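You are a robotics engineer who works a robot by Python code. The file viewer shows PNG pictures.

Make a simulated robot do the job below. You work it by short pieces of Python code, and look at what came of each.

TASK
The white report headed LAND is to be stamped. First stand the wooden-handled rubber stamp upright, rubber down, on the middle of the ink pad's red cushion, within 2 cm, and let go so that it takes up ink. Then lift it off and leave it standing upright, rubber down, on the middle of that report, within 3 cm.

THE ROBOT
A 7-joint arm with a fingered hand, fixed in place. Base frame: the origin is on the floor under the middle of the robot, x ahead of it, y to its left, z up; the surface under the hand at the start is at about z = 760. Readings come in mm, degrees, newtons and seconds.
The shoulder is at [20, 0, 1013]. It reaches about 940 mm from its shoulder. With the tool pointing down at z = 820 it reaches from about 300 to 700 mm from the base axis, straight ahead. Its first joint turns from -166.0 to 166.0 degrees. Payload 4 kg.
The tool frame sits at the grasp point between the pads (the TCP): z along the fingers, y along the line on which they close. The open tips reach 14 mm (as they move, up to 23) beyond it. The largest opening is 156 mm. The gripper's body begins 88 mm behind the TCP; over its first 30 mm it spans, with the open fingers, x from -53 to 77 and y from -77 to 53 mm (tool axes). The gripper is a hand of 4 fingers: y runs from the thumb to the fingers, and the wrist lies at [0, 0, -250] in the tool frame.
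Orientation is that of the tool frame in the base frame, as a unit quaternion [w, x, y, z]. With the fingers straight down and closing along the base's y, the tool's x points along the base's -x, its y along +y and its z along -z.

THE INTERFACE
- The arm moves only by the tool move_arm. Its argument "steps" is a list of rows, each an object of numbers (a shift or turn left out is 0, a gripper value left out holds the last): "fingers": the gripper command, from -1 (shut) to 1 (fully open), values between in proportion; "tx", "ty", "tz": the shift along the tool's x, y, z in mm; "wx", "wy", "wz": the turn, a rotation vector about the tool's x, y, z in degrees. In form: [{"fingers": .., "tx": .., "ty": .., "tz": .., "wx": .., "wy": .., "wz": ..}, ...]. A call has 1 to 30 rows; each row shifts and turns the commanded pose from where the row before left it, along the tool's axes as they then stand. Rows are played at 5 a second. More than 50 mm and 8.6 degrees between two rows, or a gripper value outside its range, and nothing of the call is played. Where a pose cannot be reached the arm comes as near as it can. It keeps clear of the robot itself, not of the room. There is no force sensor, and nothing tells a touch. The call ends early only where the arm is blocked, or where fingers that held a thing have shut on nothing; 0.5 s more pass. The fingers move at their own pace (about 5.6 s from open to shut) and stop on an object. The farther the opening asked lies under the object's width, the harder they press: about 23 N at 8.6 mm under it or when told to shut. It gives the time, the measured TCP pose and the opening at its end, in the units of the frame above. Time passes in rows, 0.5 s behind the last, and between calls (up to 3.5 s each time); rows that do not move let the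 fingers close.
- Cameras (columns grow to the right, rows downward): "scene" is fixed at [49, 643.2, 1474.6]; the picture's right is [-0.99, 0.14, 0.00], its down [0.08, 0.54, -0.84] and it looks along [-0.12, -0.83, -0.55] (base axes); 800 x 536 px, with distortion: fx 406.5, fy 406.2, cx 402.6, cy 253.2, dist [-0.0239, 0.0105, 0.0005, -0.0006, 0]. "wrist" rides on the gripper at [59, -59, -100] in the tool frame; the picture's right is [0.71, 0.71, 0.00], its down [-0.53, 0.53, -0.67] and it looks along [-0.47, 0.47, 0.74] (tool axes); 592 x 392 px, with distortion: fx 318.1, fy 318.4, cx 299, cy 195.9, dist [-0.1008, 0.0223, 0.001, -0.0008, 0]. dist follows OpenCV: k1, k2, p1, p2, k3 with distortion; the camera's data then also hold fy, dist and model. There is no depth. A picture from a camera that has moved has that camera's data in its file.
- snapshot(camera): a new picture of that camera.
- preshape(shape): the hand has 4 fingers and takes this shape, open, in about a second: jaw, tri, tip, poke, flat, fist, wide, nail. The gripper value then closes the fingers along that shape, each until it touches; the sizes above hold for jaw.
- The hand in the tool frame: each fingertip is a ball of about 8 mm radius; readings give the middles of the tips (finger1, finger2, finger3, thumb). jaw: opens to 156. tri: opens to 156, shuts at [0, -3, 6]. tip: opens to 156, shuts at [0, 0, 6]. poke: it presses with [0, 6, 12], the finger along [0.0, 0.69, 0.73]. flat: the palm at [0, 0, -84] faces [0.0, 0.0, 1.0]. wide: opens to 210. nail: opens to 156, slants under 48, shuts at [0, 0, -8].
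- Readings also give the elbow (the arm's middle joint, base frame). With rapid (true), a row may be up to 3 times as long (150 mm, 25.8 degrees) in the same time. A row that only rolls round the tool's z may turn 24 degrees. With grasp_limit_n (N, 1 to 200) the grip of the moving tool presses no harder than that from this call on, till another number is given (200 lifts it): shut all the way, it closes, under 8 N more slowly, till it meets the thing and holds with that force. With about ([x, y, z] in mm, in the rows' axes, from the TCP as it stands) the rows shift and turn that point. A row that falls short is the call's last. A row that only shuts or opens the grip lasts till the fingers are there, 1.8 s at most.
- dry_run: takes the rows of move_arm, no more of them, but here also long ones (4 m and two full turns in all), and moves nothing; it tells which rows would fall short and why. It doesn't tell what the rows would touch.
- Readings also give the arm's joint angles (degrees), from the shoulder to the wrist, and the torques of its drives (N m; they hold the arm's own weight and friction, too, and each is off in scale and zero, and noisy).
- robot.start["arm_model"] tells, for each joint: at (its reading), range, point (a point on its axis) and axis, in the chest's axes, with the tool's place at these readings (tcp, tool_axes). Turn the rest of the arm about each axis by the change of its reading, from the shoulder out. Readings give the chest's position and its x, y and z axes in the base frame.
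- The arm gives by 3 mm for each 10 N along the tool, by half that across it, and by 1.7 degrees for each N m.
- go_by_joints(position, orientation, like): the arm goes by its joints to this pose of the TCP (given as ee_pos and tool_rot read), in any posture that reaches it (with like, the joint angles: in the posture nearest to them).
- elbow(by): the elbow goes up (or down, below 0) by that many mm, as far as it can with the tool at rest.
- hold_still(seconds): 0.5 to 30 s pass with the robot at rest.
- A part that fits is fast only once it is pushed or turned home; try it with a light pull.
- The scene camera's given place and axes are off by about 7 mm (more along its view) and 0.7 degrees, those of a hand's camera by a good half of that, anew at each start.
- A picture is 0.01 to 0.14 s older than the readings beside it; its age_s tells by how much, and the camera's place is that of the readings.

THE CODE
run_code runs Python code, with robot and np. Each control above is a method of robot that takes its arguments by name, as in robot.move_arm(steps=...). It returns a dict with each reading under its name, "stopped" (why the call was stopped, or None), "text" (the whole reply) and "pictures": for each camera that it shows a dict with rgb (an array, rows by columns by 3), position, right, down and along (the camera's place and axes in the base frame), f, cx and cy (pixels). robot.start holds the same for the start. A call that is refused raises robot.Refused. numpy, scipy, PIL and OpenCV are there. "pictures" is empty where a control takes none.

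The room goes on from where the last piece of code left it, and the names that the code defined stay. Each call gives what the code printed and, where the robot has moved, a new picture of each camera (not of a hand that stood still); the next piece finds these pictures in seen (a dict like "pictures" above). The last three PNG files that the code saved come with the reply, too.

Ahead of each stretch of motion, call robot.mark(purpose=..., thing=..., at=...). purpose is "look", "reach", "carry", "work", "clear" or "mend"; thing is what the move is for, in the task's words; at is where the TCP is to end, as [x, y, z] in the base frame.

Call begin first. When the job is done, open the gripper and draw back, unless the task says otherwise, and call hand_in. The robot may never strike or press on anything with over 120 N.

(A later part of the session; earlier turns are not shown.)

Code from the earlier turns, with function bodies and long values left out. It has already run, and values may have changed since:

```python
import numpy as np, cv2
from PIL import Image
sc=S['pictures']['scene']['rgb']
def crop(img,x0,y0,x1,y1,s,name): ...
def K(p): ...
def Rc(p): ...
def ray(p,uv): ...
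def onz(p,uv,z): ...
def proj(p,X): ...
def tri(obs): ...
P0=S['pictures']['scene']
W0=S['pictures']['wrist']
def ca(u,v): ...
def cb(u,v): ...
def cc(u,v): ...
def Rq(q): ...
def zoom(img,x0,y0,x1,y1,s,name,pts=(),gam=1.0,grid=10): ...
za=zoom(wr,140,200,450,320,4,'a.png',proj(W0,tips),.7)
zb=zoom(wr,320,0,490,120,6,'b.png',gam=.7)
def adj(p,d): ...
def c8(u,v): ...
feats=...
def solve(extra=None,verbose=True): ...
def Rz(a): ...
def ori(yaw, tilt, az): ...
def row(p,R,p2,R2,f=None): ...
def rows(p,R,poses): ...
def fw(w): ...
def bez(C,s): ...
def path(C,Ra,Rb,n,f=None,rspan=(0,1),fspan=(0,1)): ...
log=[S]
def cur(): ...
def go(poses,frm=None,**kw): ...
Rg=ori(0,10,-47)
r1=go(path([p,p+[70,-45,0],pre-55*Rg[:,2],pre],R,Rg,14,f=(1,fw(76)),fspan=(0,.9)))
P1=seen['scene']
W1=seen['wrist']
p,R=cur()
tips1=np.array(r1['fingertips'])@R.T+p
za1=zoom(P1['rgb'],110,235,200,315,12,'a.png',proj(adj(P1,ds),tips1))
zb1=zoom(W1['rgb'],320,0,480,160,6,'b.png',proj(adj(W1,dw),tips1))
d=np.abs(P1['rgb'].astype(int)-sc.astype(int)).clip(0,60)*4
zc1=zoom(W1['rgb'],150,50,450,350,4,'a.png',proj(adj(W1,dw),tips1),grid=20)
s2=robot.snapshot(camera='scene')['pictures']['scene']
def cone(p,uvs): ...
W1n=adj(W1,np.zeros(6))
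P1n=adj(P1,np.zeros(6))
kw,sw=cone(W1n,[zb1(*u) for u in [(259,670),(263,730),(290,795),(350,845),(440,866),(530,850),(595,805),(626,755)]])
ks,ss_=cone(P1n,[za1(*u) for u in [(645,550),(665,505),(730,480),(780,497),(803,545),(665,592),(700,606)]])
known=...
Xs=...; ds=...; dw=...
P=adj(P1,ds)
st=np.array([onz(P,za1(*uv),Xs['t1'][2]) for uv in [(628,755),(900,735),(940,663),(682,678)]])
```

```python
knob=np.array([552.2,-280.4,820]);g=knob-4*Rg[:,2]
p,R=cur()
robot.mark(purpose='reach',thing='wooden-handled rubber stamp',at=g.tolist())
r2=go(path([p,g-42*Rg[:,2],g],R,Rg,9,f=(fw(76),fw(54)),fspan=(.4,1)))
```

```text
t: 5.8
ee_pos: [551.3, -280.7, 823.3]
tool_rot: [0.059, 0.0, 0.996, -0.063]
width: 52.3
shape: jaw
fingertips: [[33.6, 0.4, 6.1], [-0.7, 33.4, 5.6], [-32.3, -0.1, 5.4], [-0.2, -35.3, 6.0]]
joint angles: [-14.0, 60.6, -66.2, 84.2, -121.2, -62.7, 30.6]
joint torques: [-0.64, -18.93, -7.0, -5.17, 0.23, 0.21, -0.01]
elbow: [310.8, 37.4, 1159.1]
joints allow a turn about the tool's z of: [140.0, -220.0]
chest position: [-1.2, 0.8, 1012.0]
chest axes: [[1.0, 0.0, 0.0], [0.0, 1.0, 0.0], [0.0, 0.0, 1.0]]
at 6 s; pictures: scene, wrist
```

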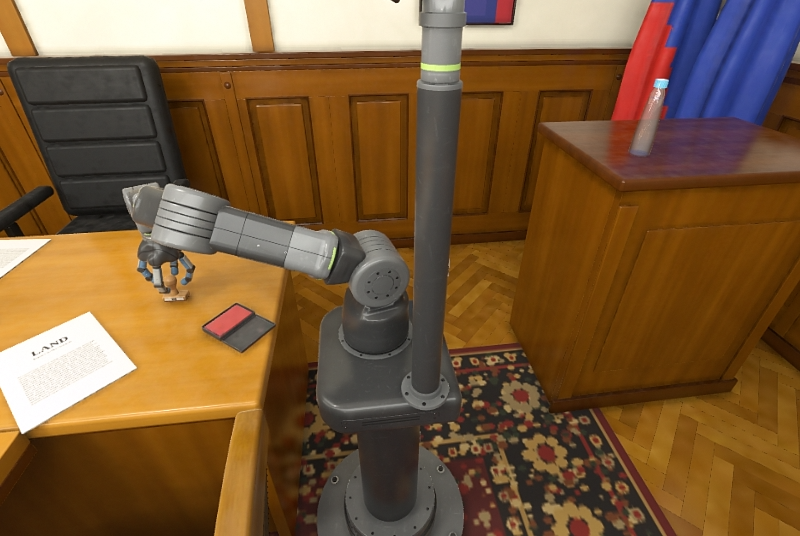

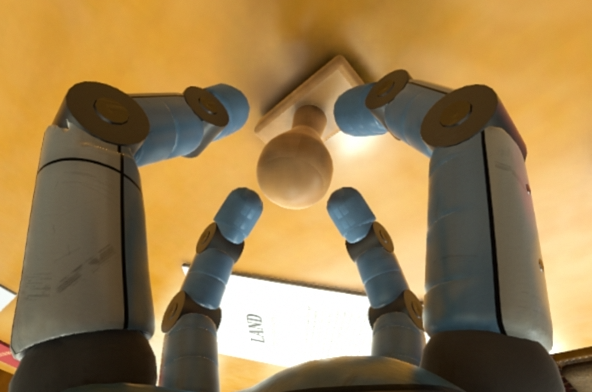

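```python
P2=seen['scene'];W2=seen['wrist']
p,R=cur();tips2=np.array(r2['fingertips'])@R.T+p
za2=zoom(W2['rgb'],200,40,400,240,5,'a.png',proj(adj(W2,dw),np.vstack([tips2,knob,Xs['t1'],Xs['t2']])))
zb2=zoom(P2['rgb'],125,245,210,315,12,'b.png',proj(adj(P2,ds),np.vstack([tips2,knob])))
```

```text
at 6 s; pictures: a.png, b.png
```

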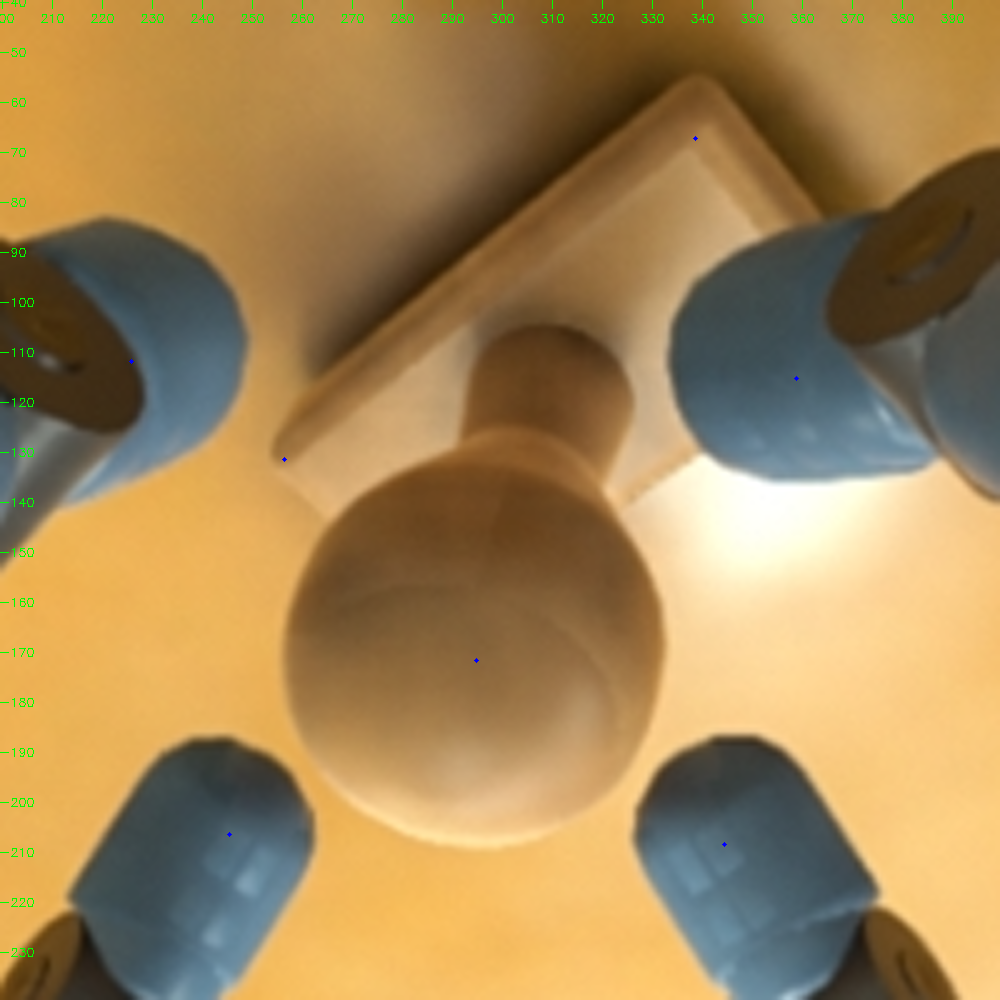

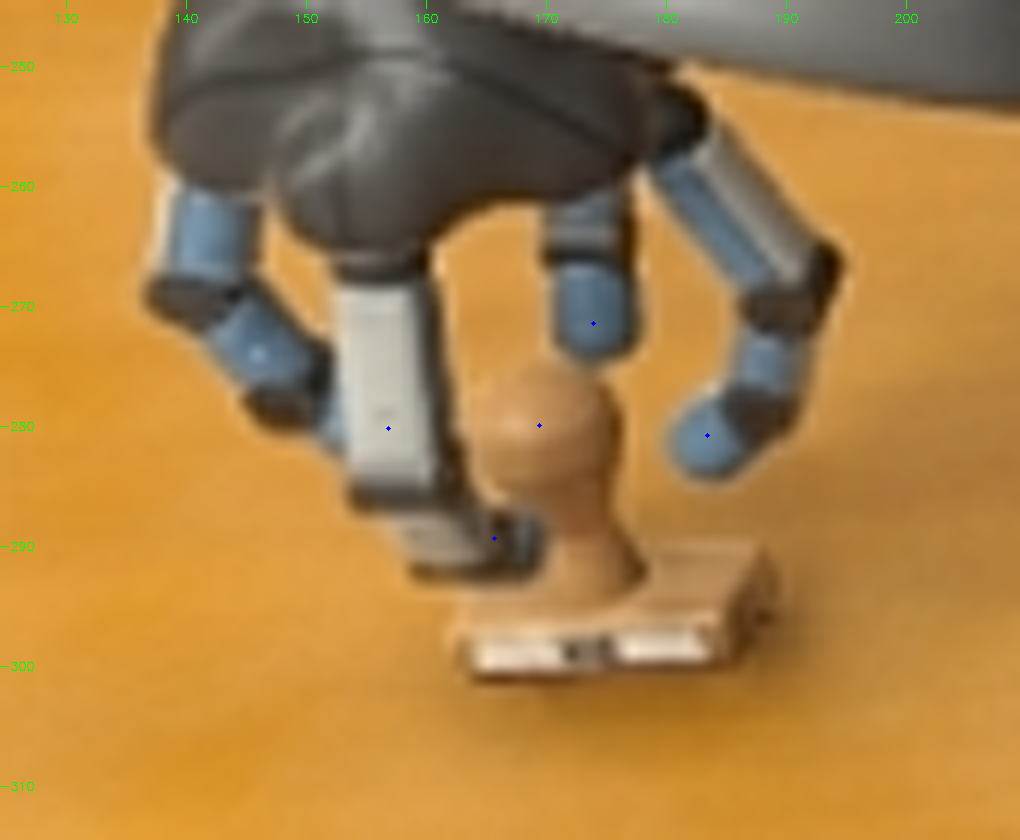

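```python
W=adj(W2,dw)
a,b=onz(W,za2(300,402),765),onz(W,za2(680,85),765);yaw0=np.degrees(np.arctan2(*(a-b)[1::-1]));print(a,b,yaw0)
robot.mark(purpose='reach',thing='wooden-handled rubber stamp',at=list(r2['ee_pos']))
r3=robot.move_arm(steps=[{'fingers':-1}],grasp_limit_n=10);log.append(r3);print(r3['text'])
```

```text
[ 579.6 -296.5  765. ] [ 523.8 -294.6  765. ] -1.8949157210185645
t: 7.6
ee_pos: [551.2, -280.7, 823.5]
tool_rot: [0.059, 0.0, 0.996, -0.063]
width: 24.2
shape: jaw
fingertips: [[19.8, 0.3, 6.6], [-0.1, 21.1, 6.5], [-19.1, 0.1, 6.1], [0.1, -19.3, 6.6]]
joint angles: [-14.0, 60.6, -66.2, 84.1, -121.2, -62.8, 30.6]
joint torques: [-0.27, -19.64, -7.22, -5.69, 0.13, 0.16, 0.06]
elbow: [310.8, 37.4, 1159.1]
joints allow a turn about the tool's z of: [140.0, -220.0]
chest position: [-1.2, 0.8, 1012.0]
chest axes: [[1.0, 0.0, 0.0], [0.0, 1.0, 0.0], [0.0, 0.0, 1.0]]
at 8 s; pictures: scene, wrist
```

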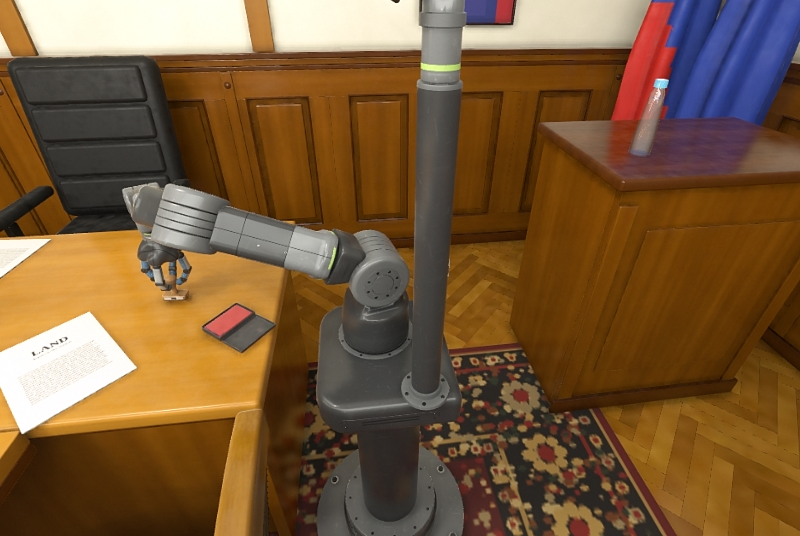

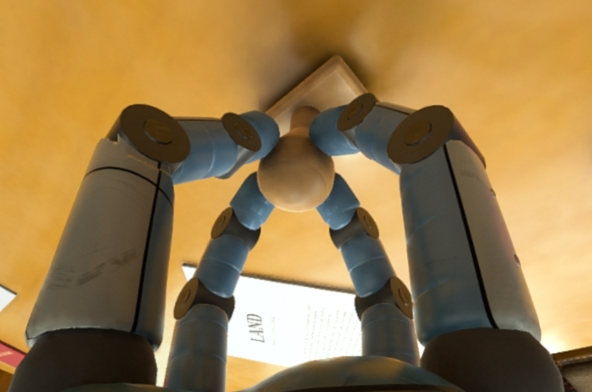

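```python
P3=seen['scene'];W3=seen['wrist']
p,R=cur();tips3=np.array(r3['fingertips'])@R.T+p
za3=zoom(W3['rgb'],200,40,400,240,5,'a.png',proj(adj(W3,dw),np.vstack([tips3,knob,Xs['t1'],Xs['t2']])))
zb3=zoom(P3['rgb'],125,245,210,315,12,'b.png',proj(adj(P3,ds),np.vstack([tips3,knob])))
```

```text
at 8 s; pictures: a.png, b.png
```

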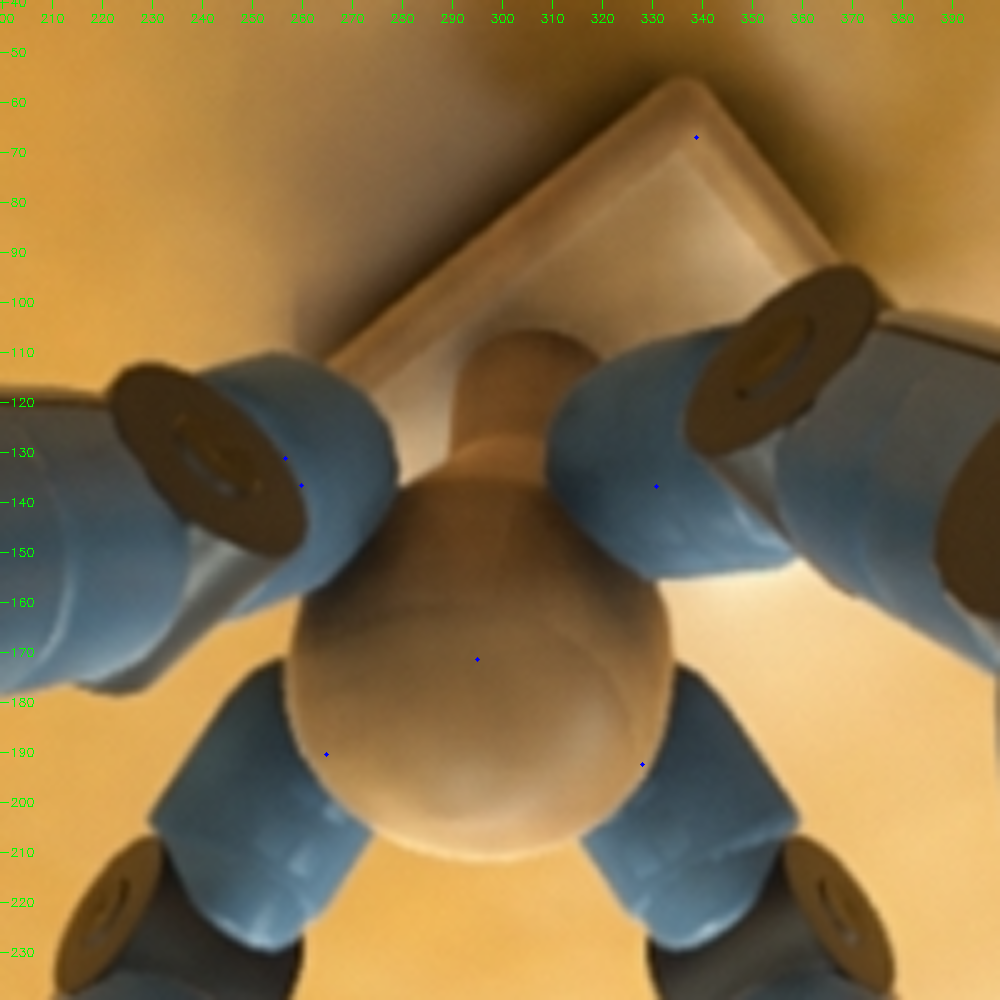

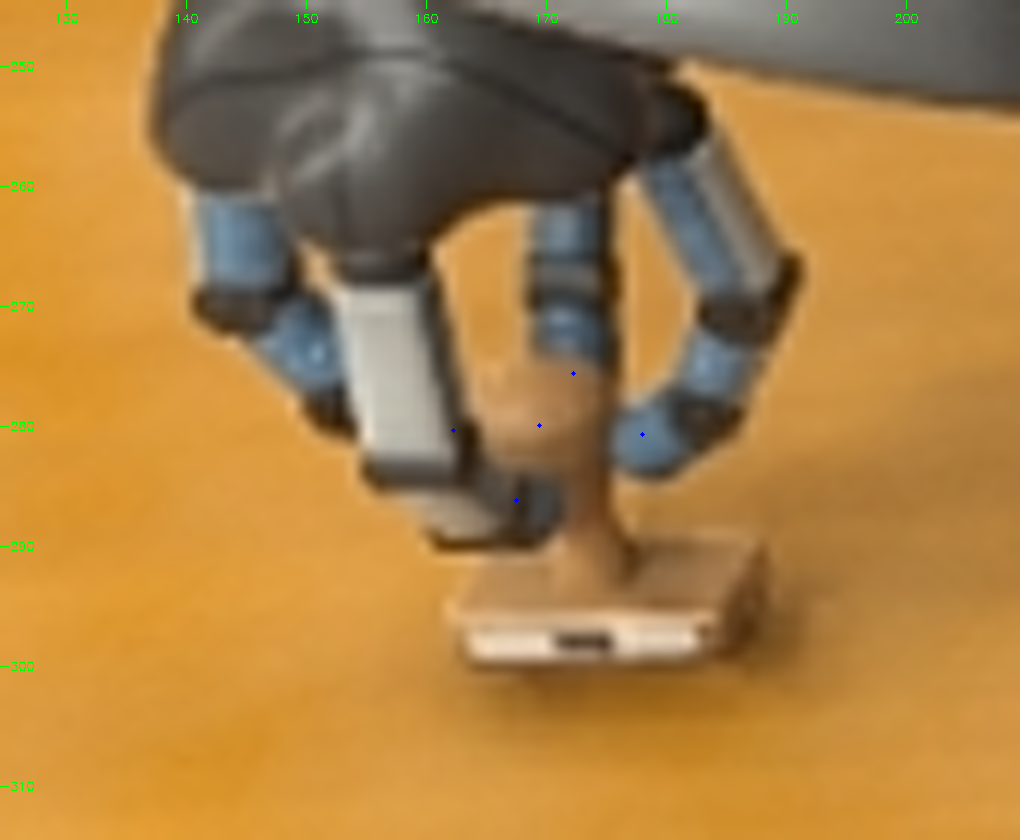

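```python
P=adj(P3,ds)
cu=np.array([onz(P,ca(*uv),772.2) for uv in [(748,370),(874,436),(630,617),(503,540)]]);cm=cu.mean(0);print(cu,cm)
Rp=Rz(52)@Rg
over=np.array([cm[0]-2,cm[1]-1.4,858.])
p,R=cur();pg=p.copy()
robot.mark(purpose='carry',thing="rubber stamp to the ink pad's red cushion",at=over.tolist())
r4=go(path([p,p+[0,0,60],p+[-15,10,85],over+[15,-10,50],over+[0,0,35],over],R,Rp,22,rspan=(.2,.9)))
```

```text
[[ 378.1 -222.1  772.2]
 [ 324.3 -177.8  772.2]
 [ 391.2  -94.3  772.2]
 [ 444.8 -138.7  772.2]] [ 384.6 -158.2  772.2]
t: 12.5
ee_pos: [382.6, -160.0, 858.2]
tool_rot: [0.078, -0.438, 0.895, -0.033]
width: 23.6
shape: jaw
fingertips: [[19.8, 0.3, 6.6], [-0.2, 21.2, 7.0], [-19.1, 0.1, 6.1], [-0.1, -20.7, 6.2]]
joint angles: [-44.6, 24.2, -79.0, 128.2, -137.5, -46.5, -23.7]
joint torques: [0.01, -6.39, -2.61, -6.99, 0.45, 0.16, -0.06]
elbow: [144.3, 70.9, 1307.9]
joints allow a turn about the tool's z of: [210.0, -170.0]
chest position: [-1.2, 0.8, 1012.0]
chest axes: [[1.0, 0.0, 0.0], [0.0, 1.0, 0.0], [0.0, 0.0, 1.0]]
at 12 s; pictures: scene, wrist
```

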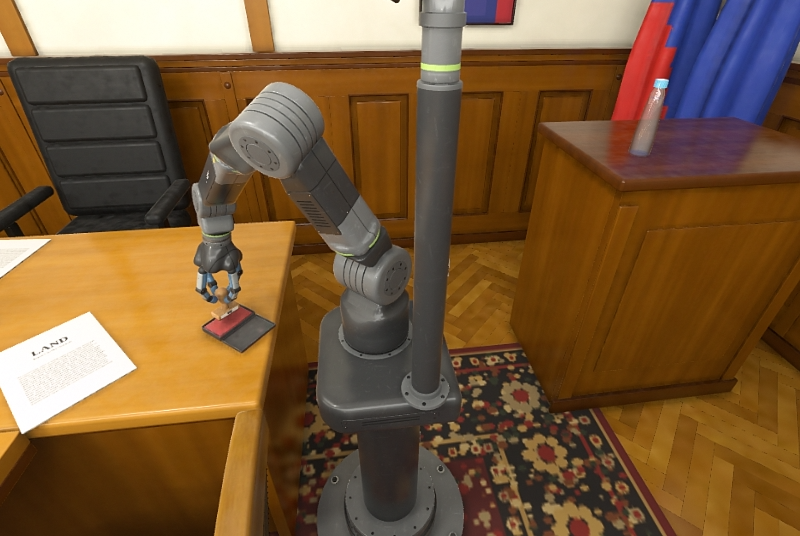

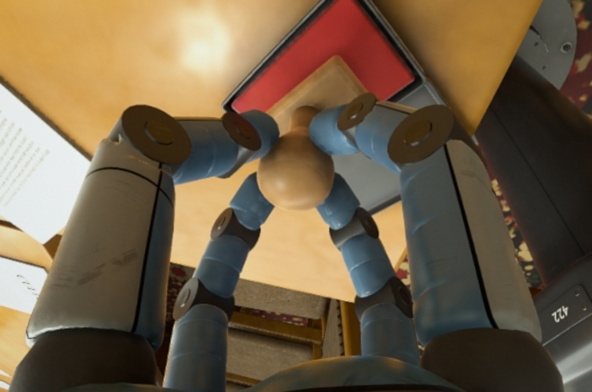

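```python
P4=seen['scene'];W4=seen['wrist']
za4=zoom(W4['rgb'],200,0,440,220,5,'a.png',proj(adj(W4,dw),np.vstack([cu,cm])))
zb4=zoom(P4['rgb'],190,275,285,360,12,'b.png',proj(adj(P4,ds),np.vstack([cu,cm])))
zc4=zoom(P1['rgb'],190,275,285,360,12,'c.png')
```

```text
at 12 s; pictures: a.png, b.png, c.png
```

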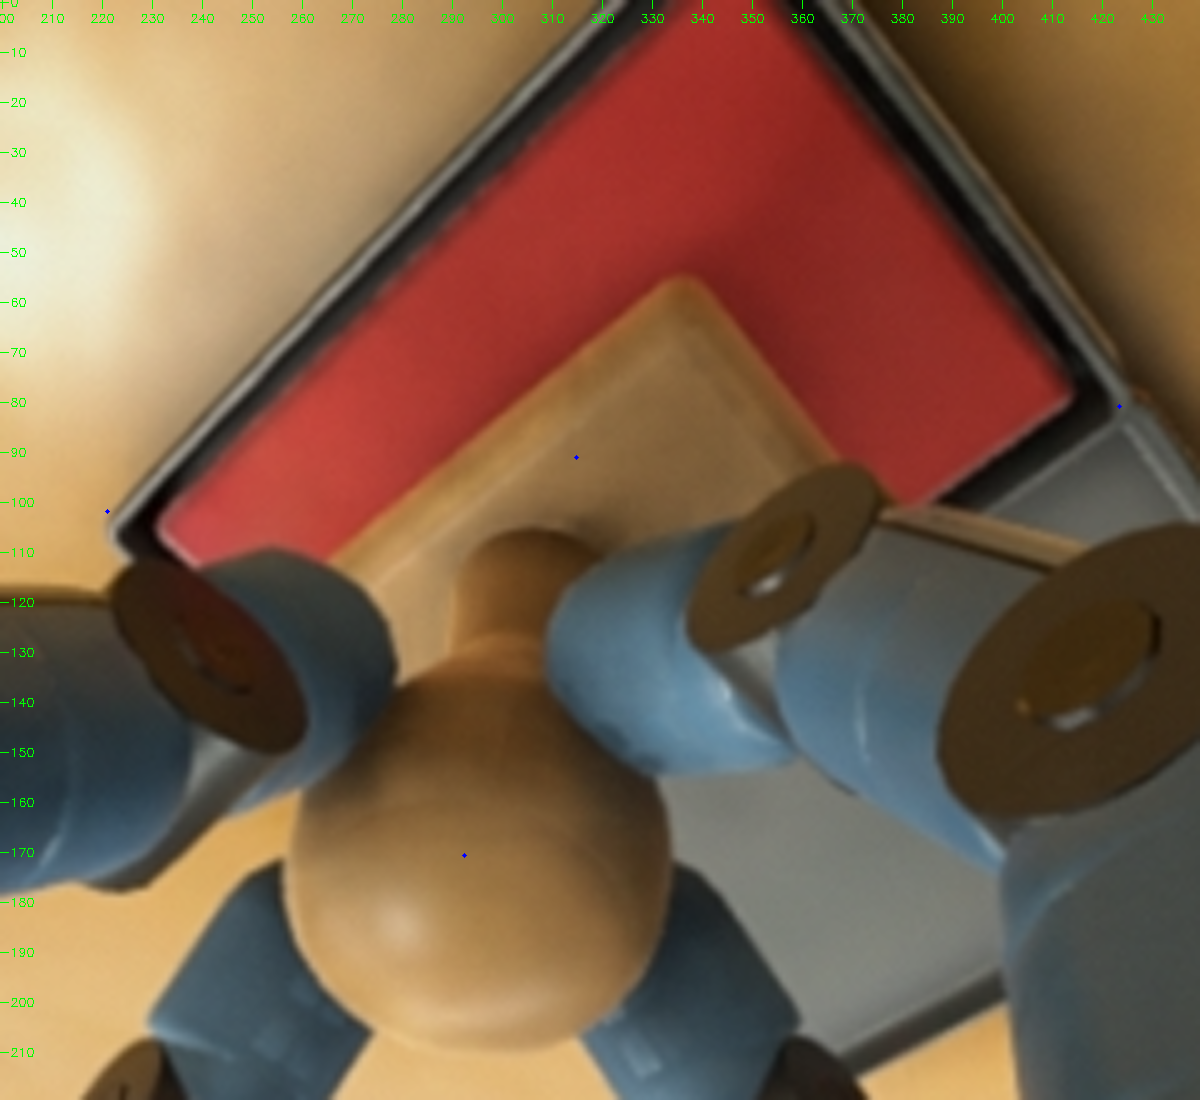

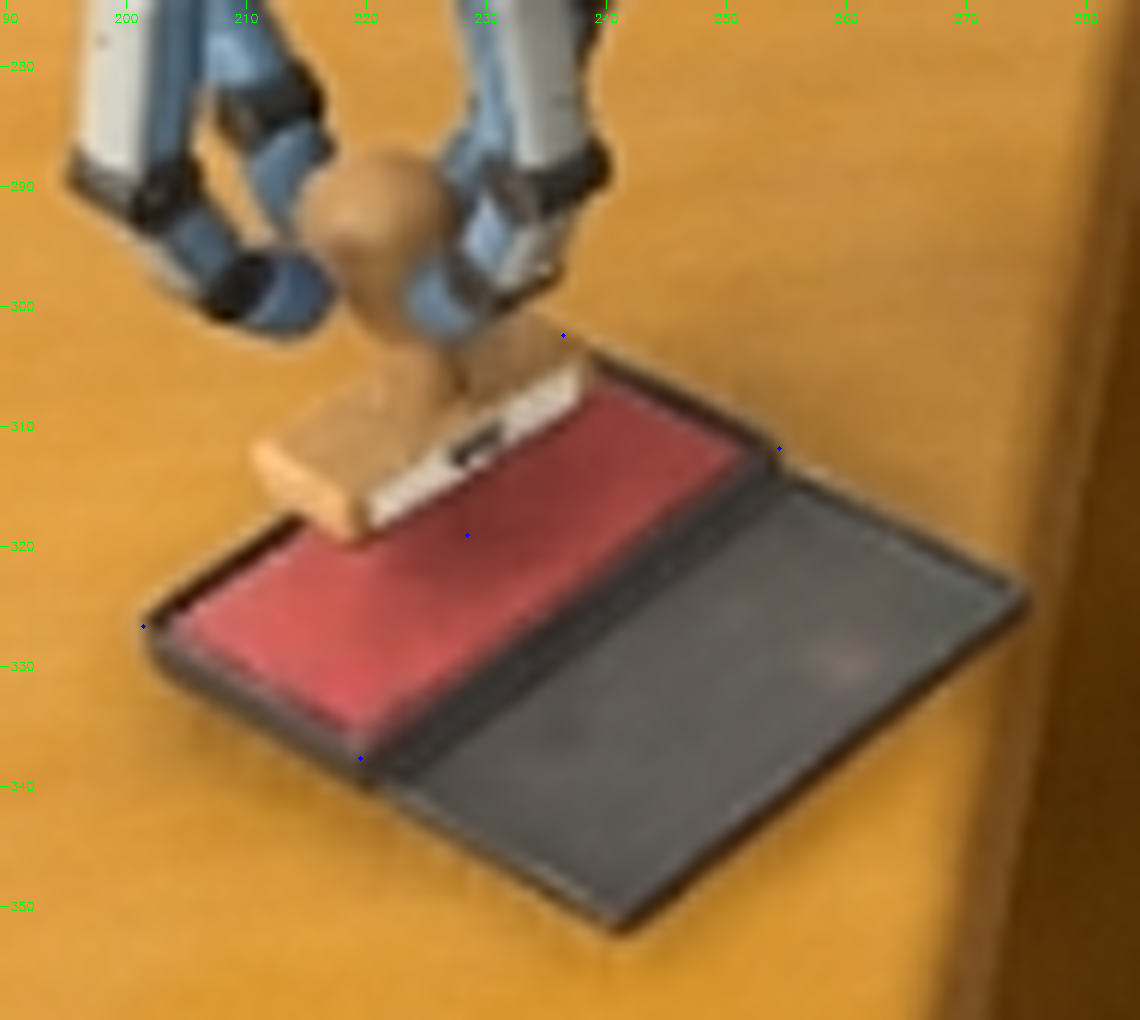

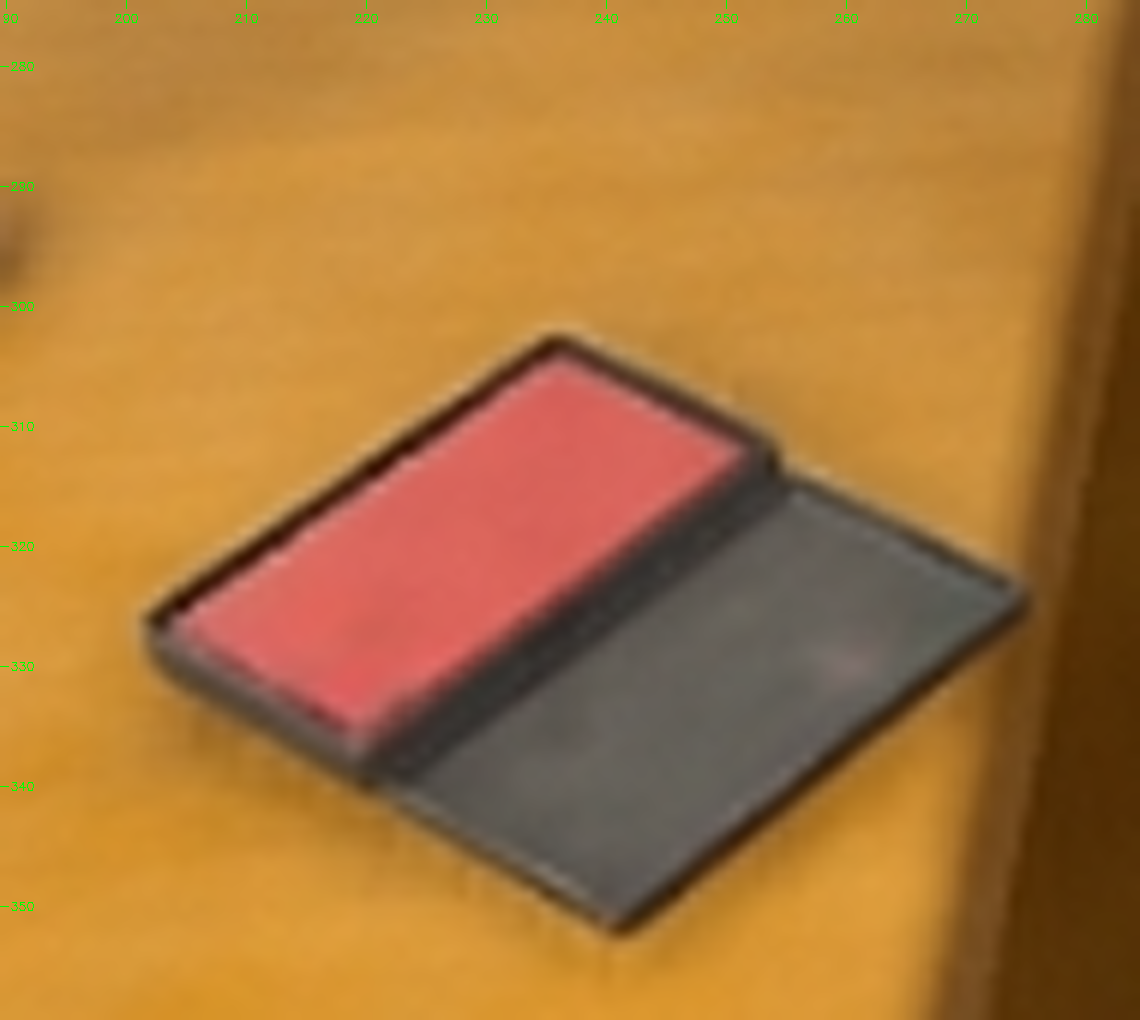

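```python
print(tri([(adj(W4,dw),za4(155,527)),(adj(W0,dw),zb(162,610)),(adj(P1,ds),zc4(168,627))]))
print(tri([(adj(W4,dw),za4(1077,400)),(adj(P1,ds),zc4(747,452))]))
p,R=cur()
down=np.array([382.3,-159.2,833.5])
robot.mark(purpose='carry',thing="rubber stamp onto the ink pad's red cushion",at=down.tolist())
r5=go(path([p,down],R,Rp,7))
P5=robot.snapshot(camera='scene')['pictures']['scene'];W5=robot.snapshot(camera='wrist')['pictures']['wrist']
za5=zoom(W5['rgb'],200,0,440,220,5,'a.png',proj(adj(W5,dw),np.vstack([cu,cm])))
zb5=zoom(P5['rgb'],190,275,285,360,12,'b.png',proj(adj(P5,ds),np.vstack([cu,cm])))
```

```text
(array([ 439.7, -138.4,  771.5]), [1.7, 1.6, 0.2])
(array([ 330. , -177.3,  772.6]), [0.8, 0.8])
t: 14.5
ee_pos: [381.6, -159.7, 834.9]
tool_rot: [0.084, -0.437, 0.895, -0.031]
width: 23.5
shape: jaw
fingertips: [[18.9, -0.2, 5.4], [-0.6, 19.7, 6.1], [-19.1, 0.1, 6.1], [0.2, -19.1, 6.6]]
joint angles: [-39.1, 25.5, -72.9, 129.6, -132.9, -43.6, -27.7]
joint torques: [0.09, -6.95, -2.38, -5.08, 0.29, 0.04, 0.0]
elbow: [158.4, 66.0, 1302.3]
joints allow a turn about the tool's z of: [220.0, -170.0]
chest position: [-1.2, 0.8, 1012.0]
chest axes: [[1.0, 0.0, 0.0], [0.0, 1.0, 0.0], [0.0, 0.0, 1.0]]
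at 14 s; pictures: scene, wrist, a.png, b.png
```

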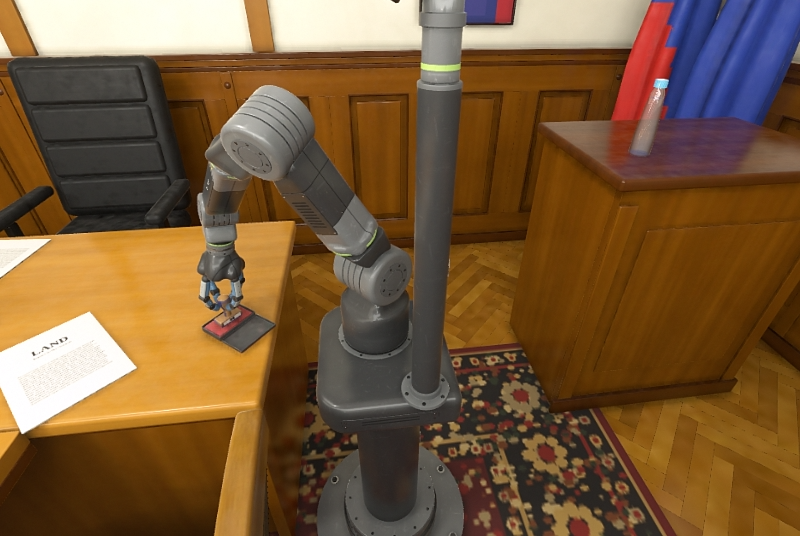

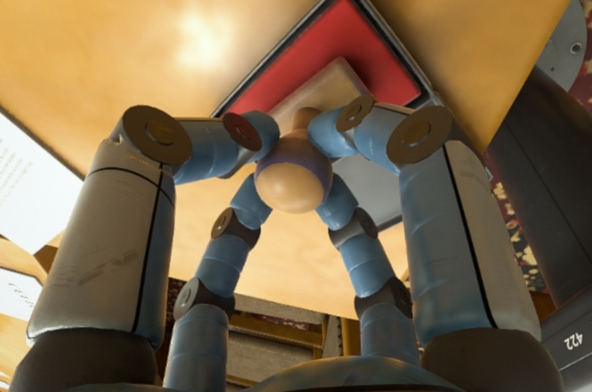

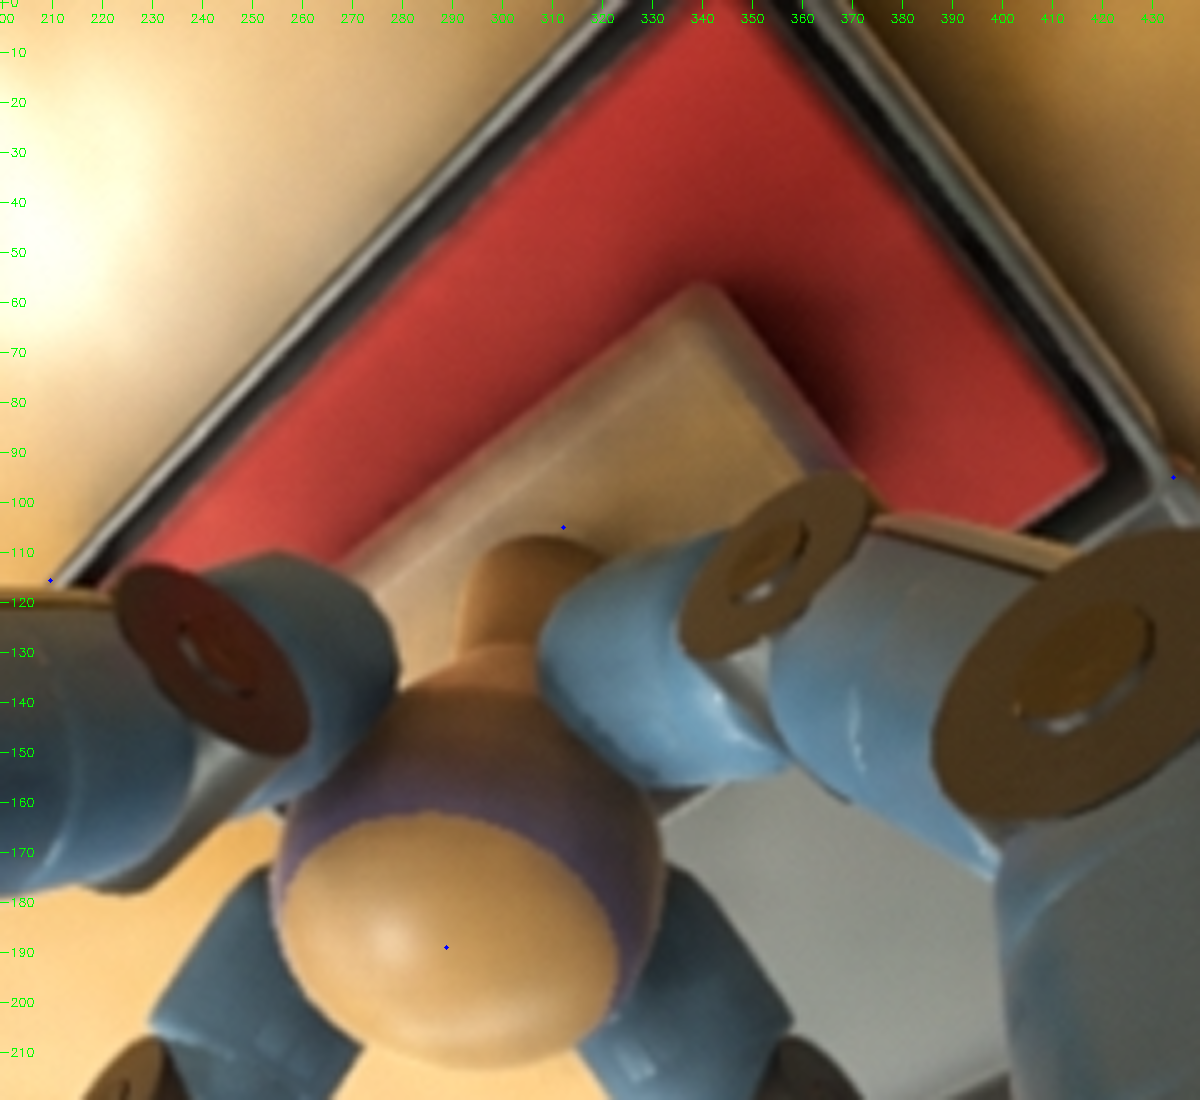

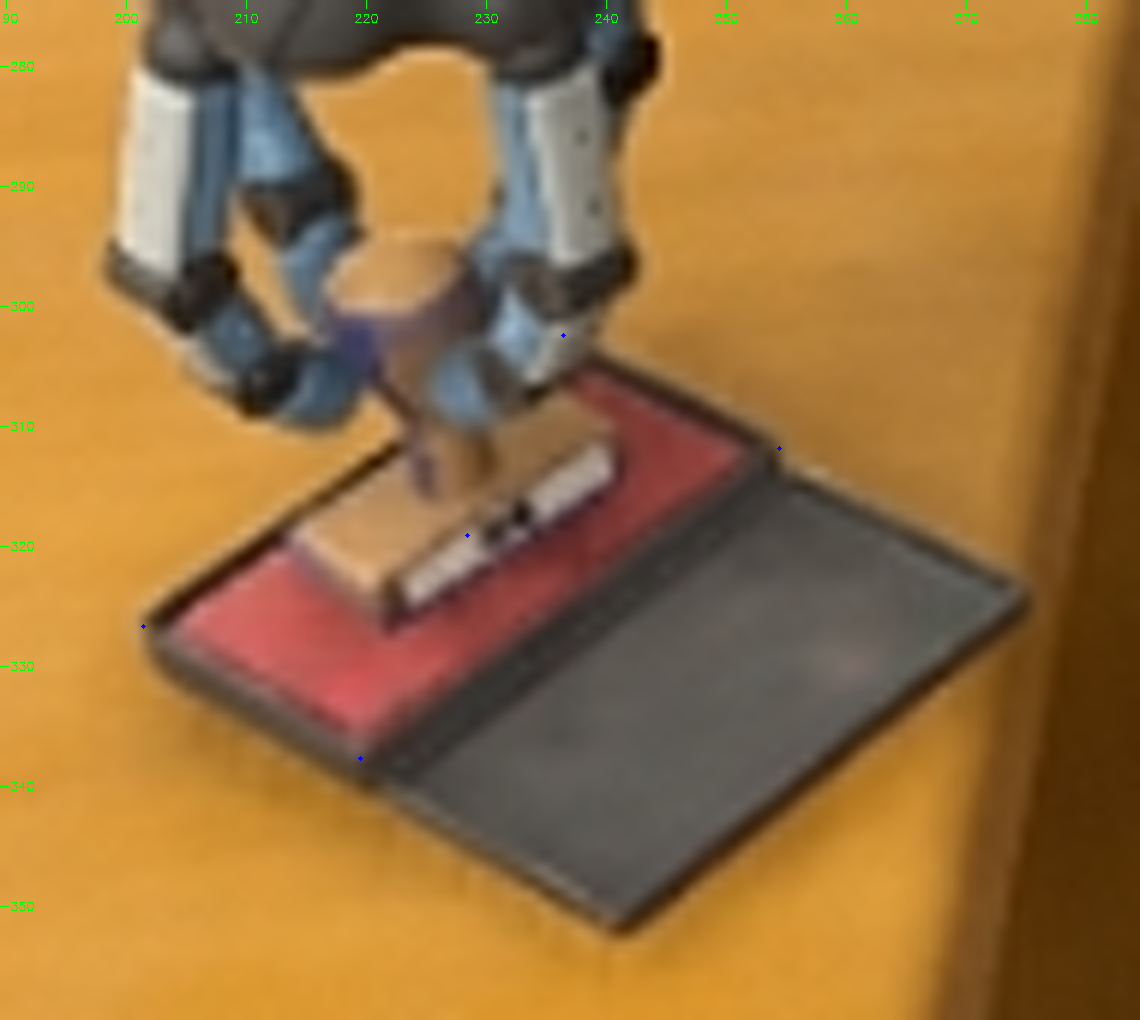

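```python
up=down+[0,0,3]
robot.mark(purpose='clear',thing="rubber stamp, let go on the ink pad's red cushion",at=up.tolist())
r6=go([(down,Rp,fw(76)),(up,Rp,fw(76))],frm=(down,Rp))
r7=robot.hold_still(seconds=2);log.append(r7);print(r7['text'])
P6=robot.snapshot(camera='scene')['pictures']['scene'];W6=robot.snapshot(camera='wrist')['pictures']['wrist']
za6=zoom(W6['rgb'],200,0,440,220,5,'a.png',proj(adj(W6,dw),np.vstack([cu,cm,cm+[0,0,60]])))
zb6=zoom(P6['rgb'],190,275,285,360,12,'b.png',proj(adj(P6,ds),np.vstack([cu,cm,cm+[0,0,60]])))
```

```text
t: 16.6
ee_pos: [380.8, -158.0, 835.8]
tool_rot: [0.085, -0.437, 0.895, -0.032]
width: 74.8
shape: jaw
fingertips: [[45.9, -0.3, 6.5], [0.0, 46.3, 5.4], [-46.1, -0.7, 7.4], [-0.8, -46.4, 6.1]]
joint angles: [-39.6, 25.2, -73.5, 129.6, -133.3, -43.8, -27.3]
joint torques: [-0.68, -8.69, -3.26, -6.3, 0.24, 0.0, 0.02]
elbow: [156.4, 67.6, 1301.9]
joints allow a turn about the tool's z of: [220.0, -170.0]
chest position: [-1.2, 0.8, 1012.0]
chest axes: [[1.0, 0.0, 0.0], [0.0, 1.0, 0.0], [0.0, 0.0, 1.0]]
t: 18.6
ee_pos: [380.8, -157.9, 835.8]
tool_rot: [0.084, -0.437, 0.895, -0.031]
width: 74.8
shape: jaw
fingertips: [[45.9, -0.3, 6.5], [0.0, 46.3, 5.4], [-46.1, -0.7, 7.4], [-0.8, -46.4, 6.1]]
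joint angles: [-39.6, 25.2, -73.5, 129.6, -133.3, -43.8, -27.3]
joint torques: [-0.29, -8.03, -2.76, -6.63, 0.29, 0.08, 0.01]
elbow: [156.4, 67.6, 1301.9]
chest position: [-1.2, 0.8, 1012.0]
chest axes: [[1.0, 0.0, 0.0], [0.0, 1.0, 0.0], [0.0, 0.0, 1.0]]
at 19 s; pictures: scene, wrist, a.png, b.png
```

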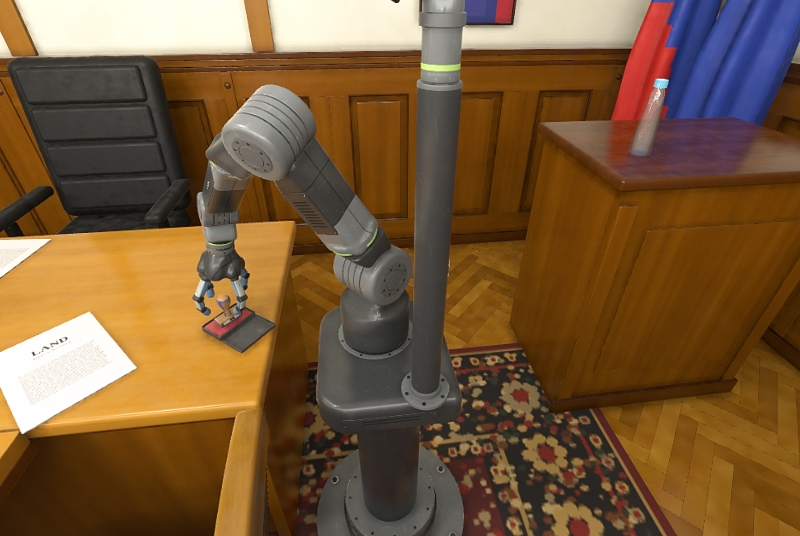

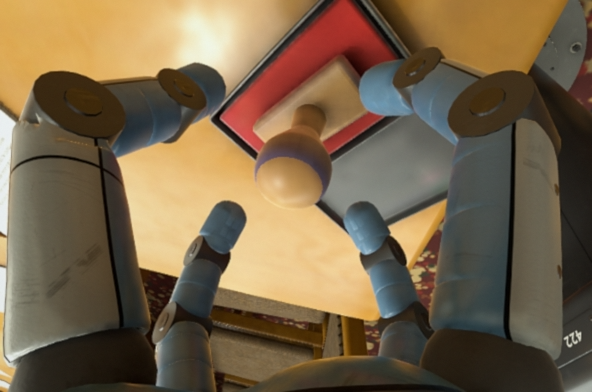

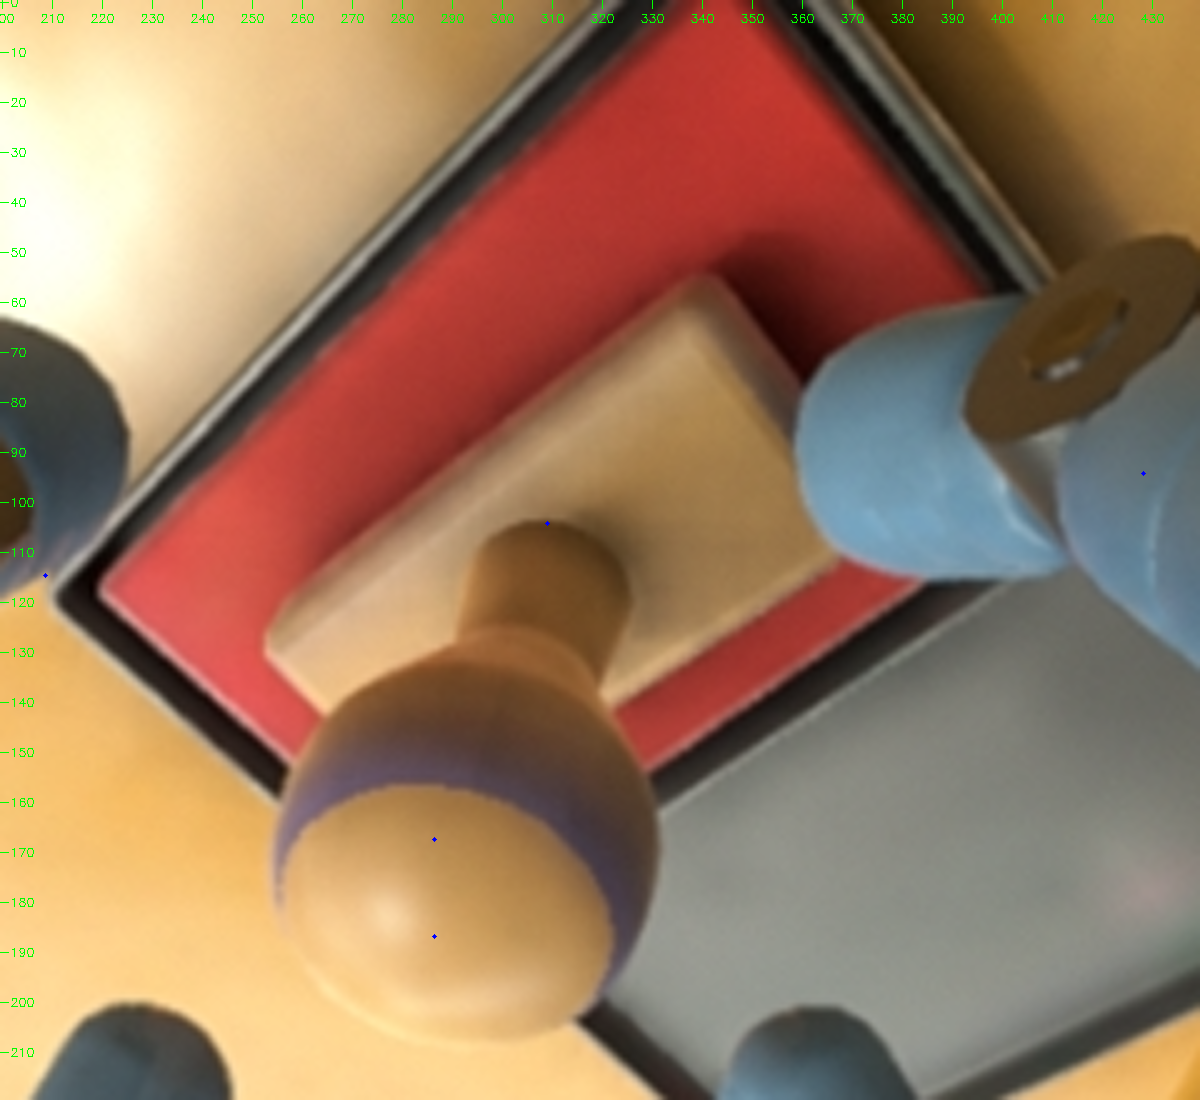

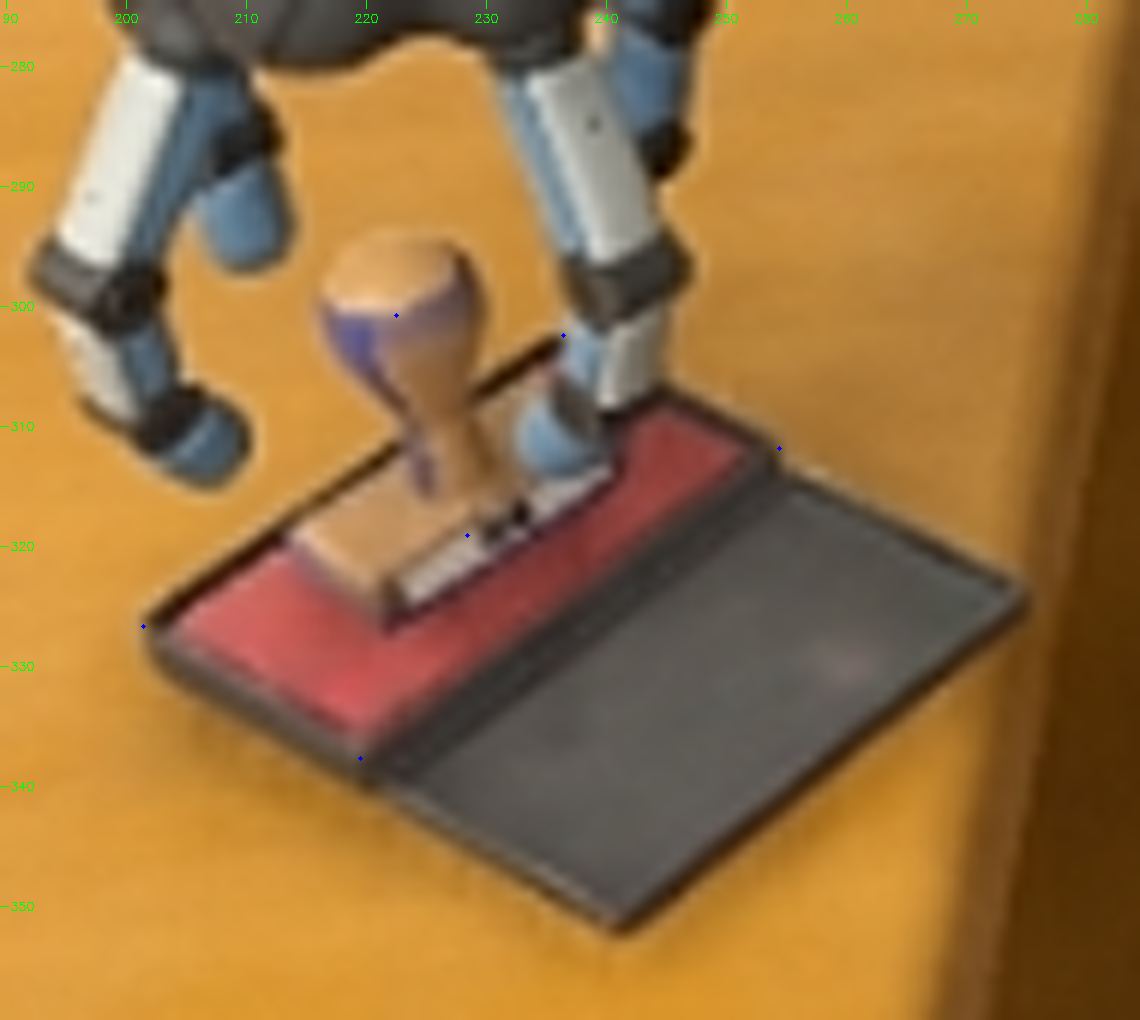

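```python
k6,s6=cone(adj(W6,np.zeros(6)),[za6(*u) for u in [(271,860),(285,780),(330,712),(620,740),(659,840),(640,940),(580,1015),(470,1043),(360,1010),(295,945)]])
kn6,e=tri([(adj(W6,dw),k6),(adj(P6,ds),zb6(403,305))]);p,R=cur()
print('knob',kn6,e,'off cushion middle',(kn6-cm)[:2],'in tool',R.T@(kn6-p))
TR=onz(adj(P0,ds),cb(537,128),763.5)
pm=(TR+Xs['BL']+Xs['TL']+Xs['BR'])/4;print('report',TR,pm)
Rr=Rz(44)@Rg
print(robot.dry_run(steps=rows(p,R,[(p+[0,0,50],R),((600,-100,890),Rr),((725,-70,870),Rr),((733,-67,850),Rr),((733,-67,824),Rr),((720,-66,890),Rr),((640,-80,960),Rr)]))['text'])
gp=p+[1.2,-.3,1.]
robot.mark(purpose='reach',thing='wooden-handled rubber stamp',at=gp.tolist())
r8=robot.move_arm(steps=[row(p,R,gp,R,fw(60)),{'fingers':-1},{}],grasp_limit_n=10);log.append(r8);print(r8['text'])
W8=robot.snapshot(camera='wrist')['pictures']['wrist']
za8=zoom(W8['rgb'],200,0,440,220,5,'a.png')
```

```text
knob [ 382.2 -158.7  834.2] [0.6, 0.6] off cushion middle [-2.5 -0.5] in tool [ 0.  -1.4  1.9]
report [ 761.  -247.9  763.5] [734.8 -68.  763.8]
every row is in reach
fingertips at the last pose, as now bent (base frame): [[610.0, -113.0, 949.0], [611.0, -48.0, 948.0], [675.0, -49.0, 959.0], [674.0, -114.0, 959.0]]
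t: 21.0
ee_pos: [384.0, -159.0, 837.2]
tool_rot: [0.084, -0.437, 0.895, -0.031]
width: 21.8
shape: jaw
fingertips: [[20.0, 0.3, 6.2], [-0.6, 23.3, 6.3], [-16.3, 0.2, 6.5], [0.4, -16.6, 5.6]]
joint angles: [-39.6, 25.3, -73.5, 129.4, -133.4, -44.0, -27.2]
joint torques: [0.16, -8.24, -2.72, -6.94, 0.29, 0.06, -0.02]
elbow: [156.4, 67.6, 1301.9]
joints allow a turn about the tool's z of: [220.0, -170.0]
chest position: [-1.2, 0.8, 1012.0]
chest axes: [[1.0, 0.0, 0.0], [0.0, 1.0, 0.0], [0.0, 0.0, 1.0]]
at 21 s; pictures: scene, wrist, a.png
```

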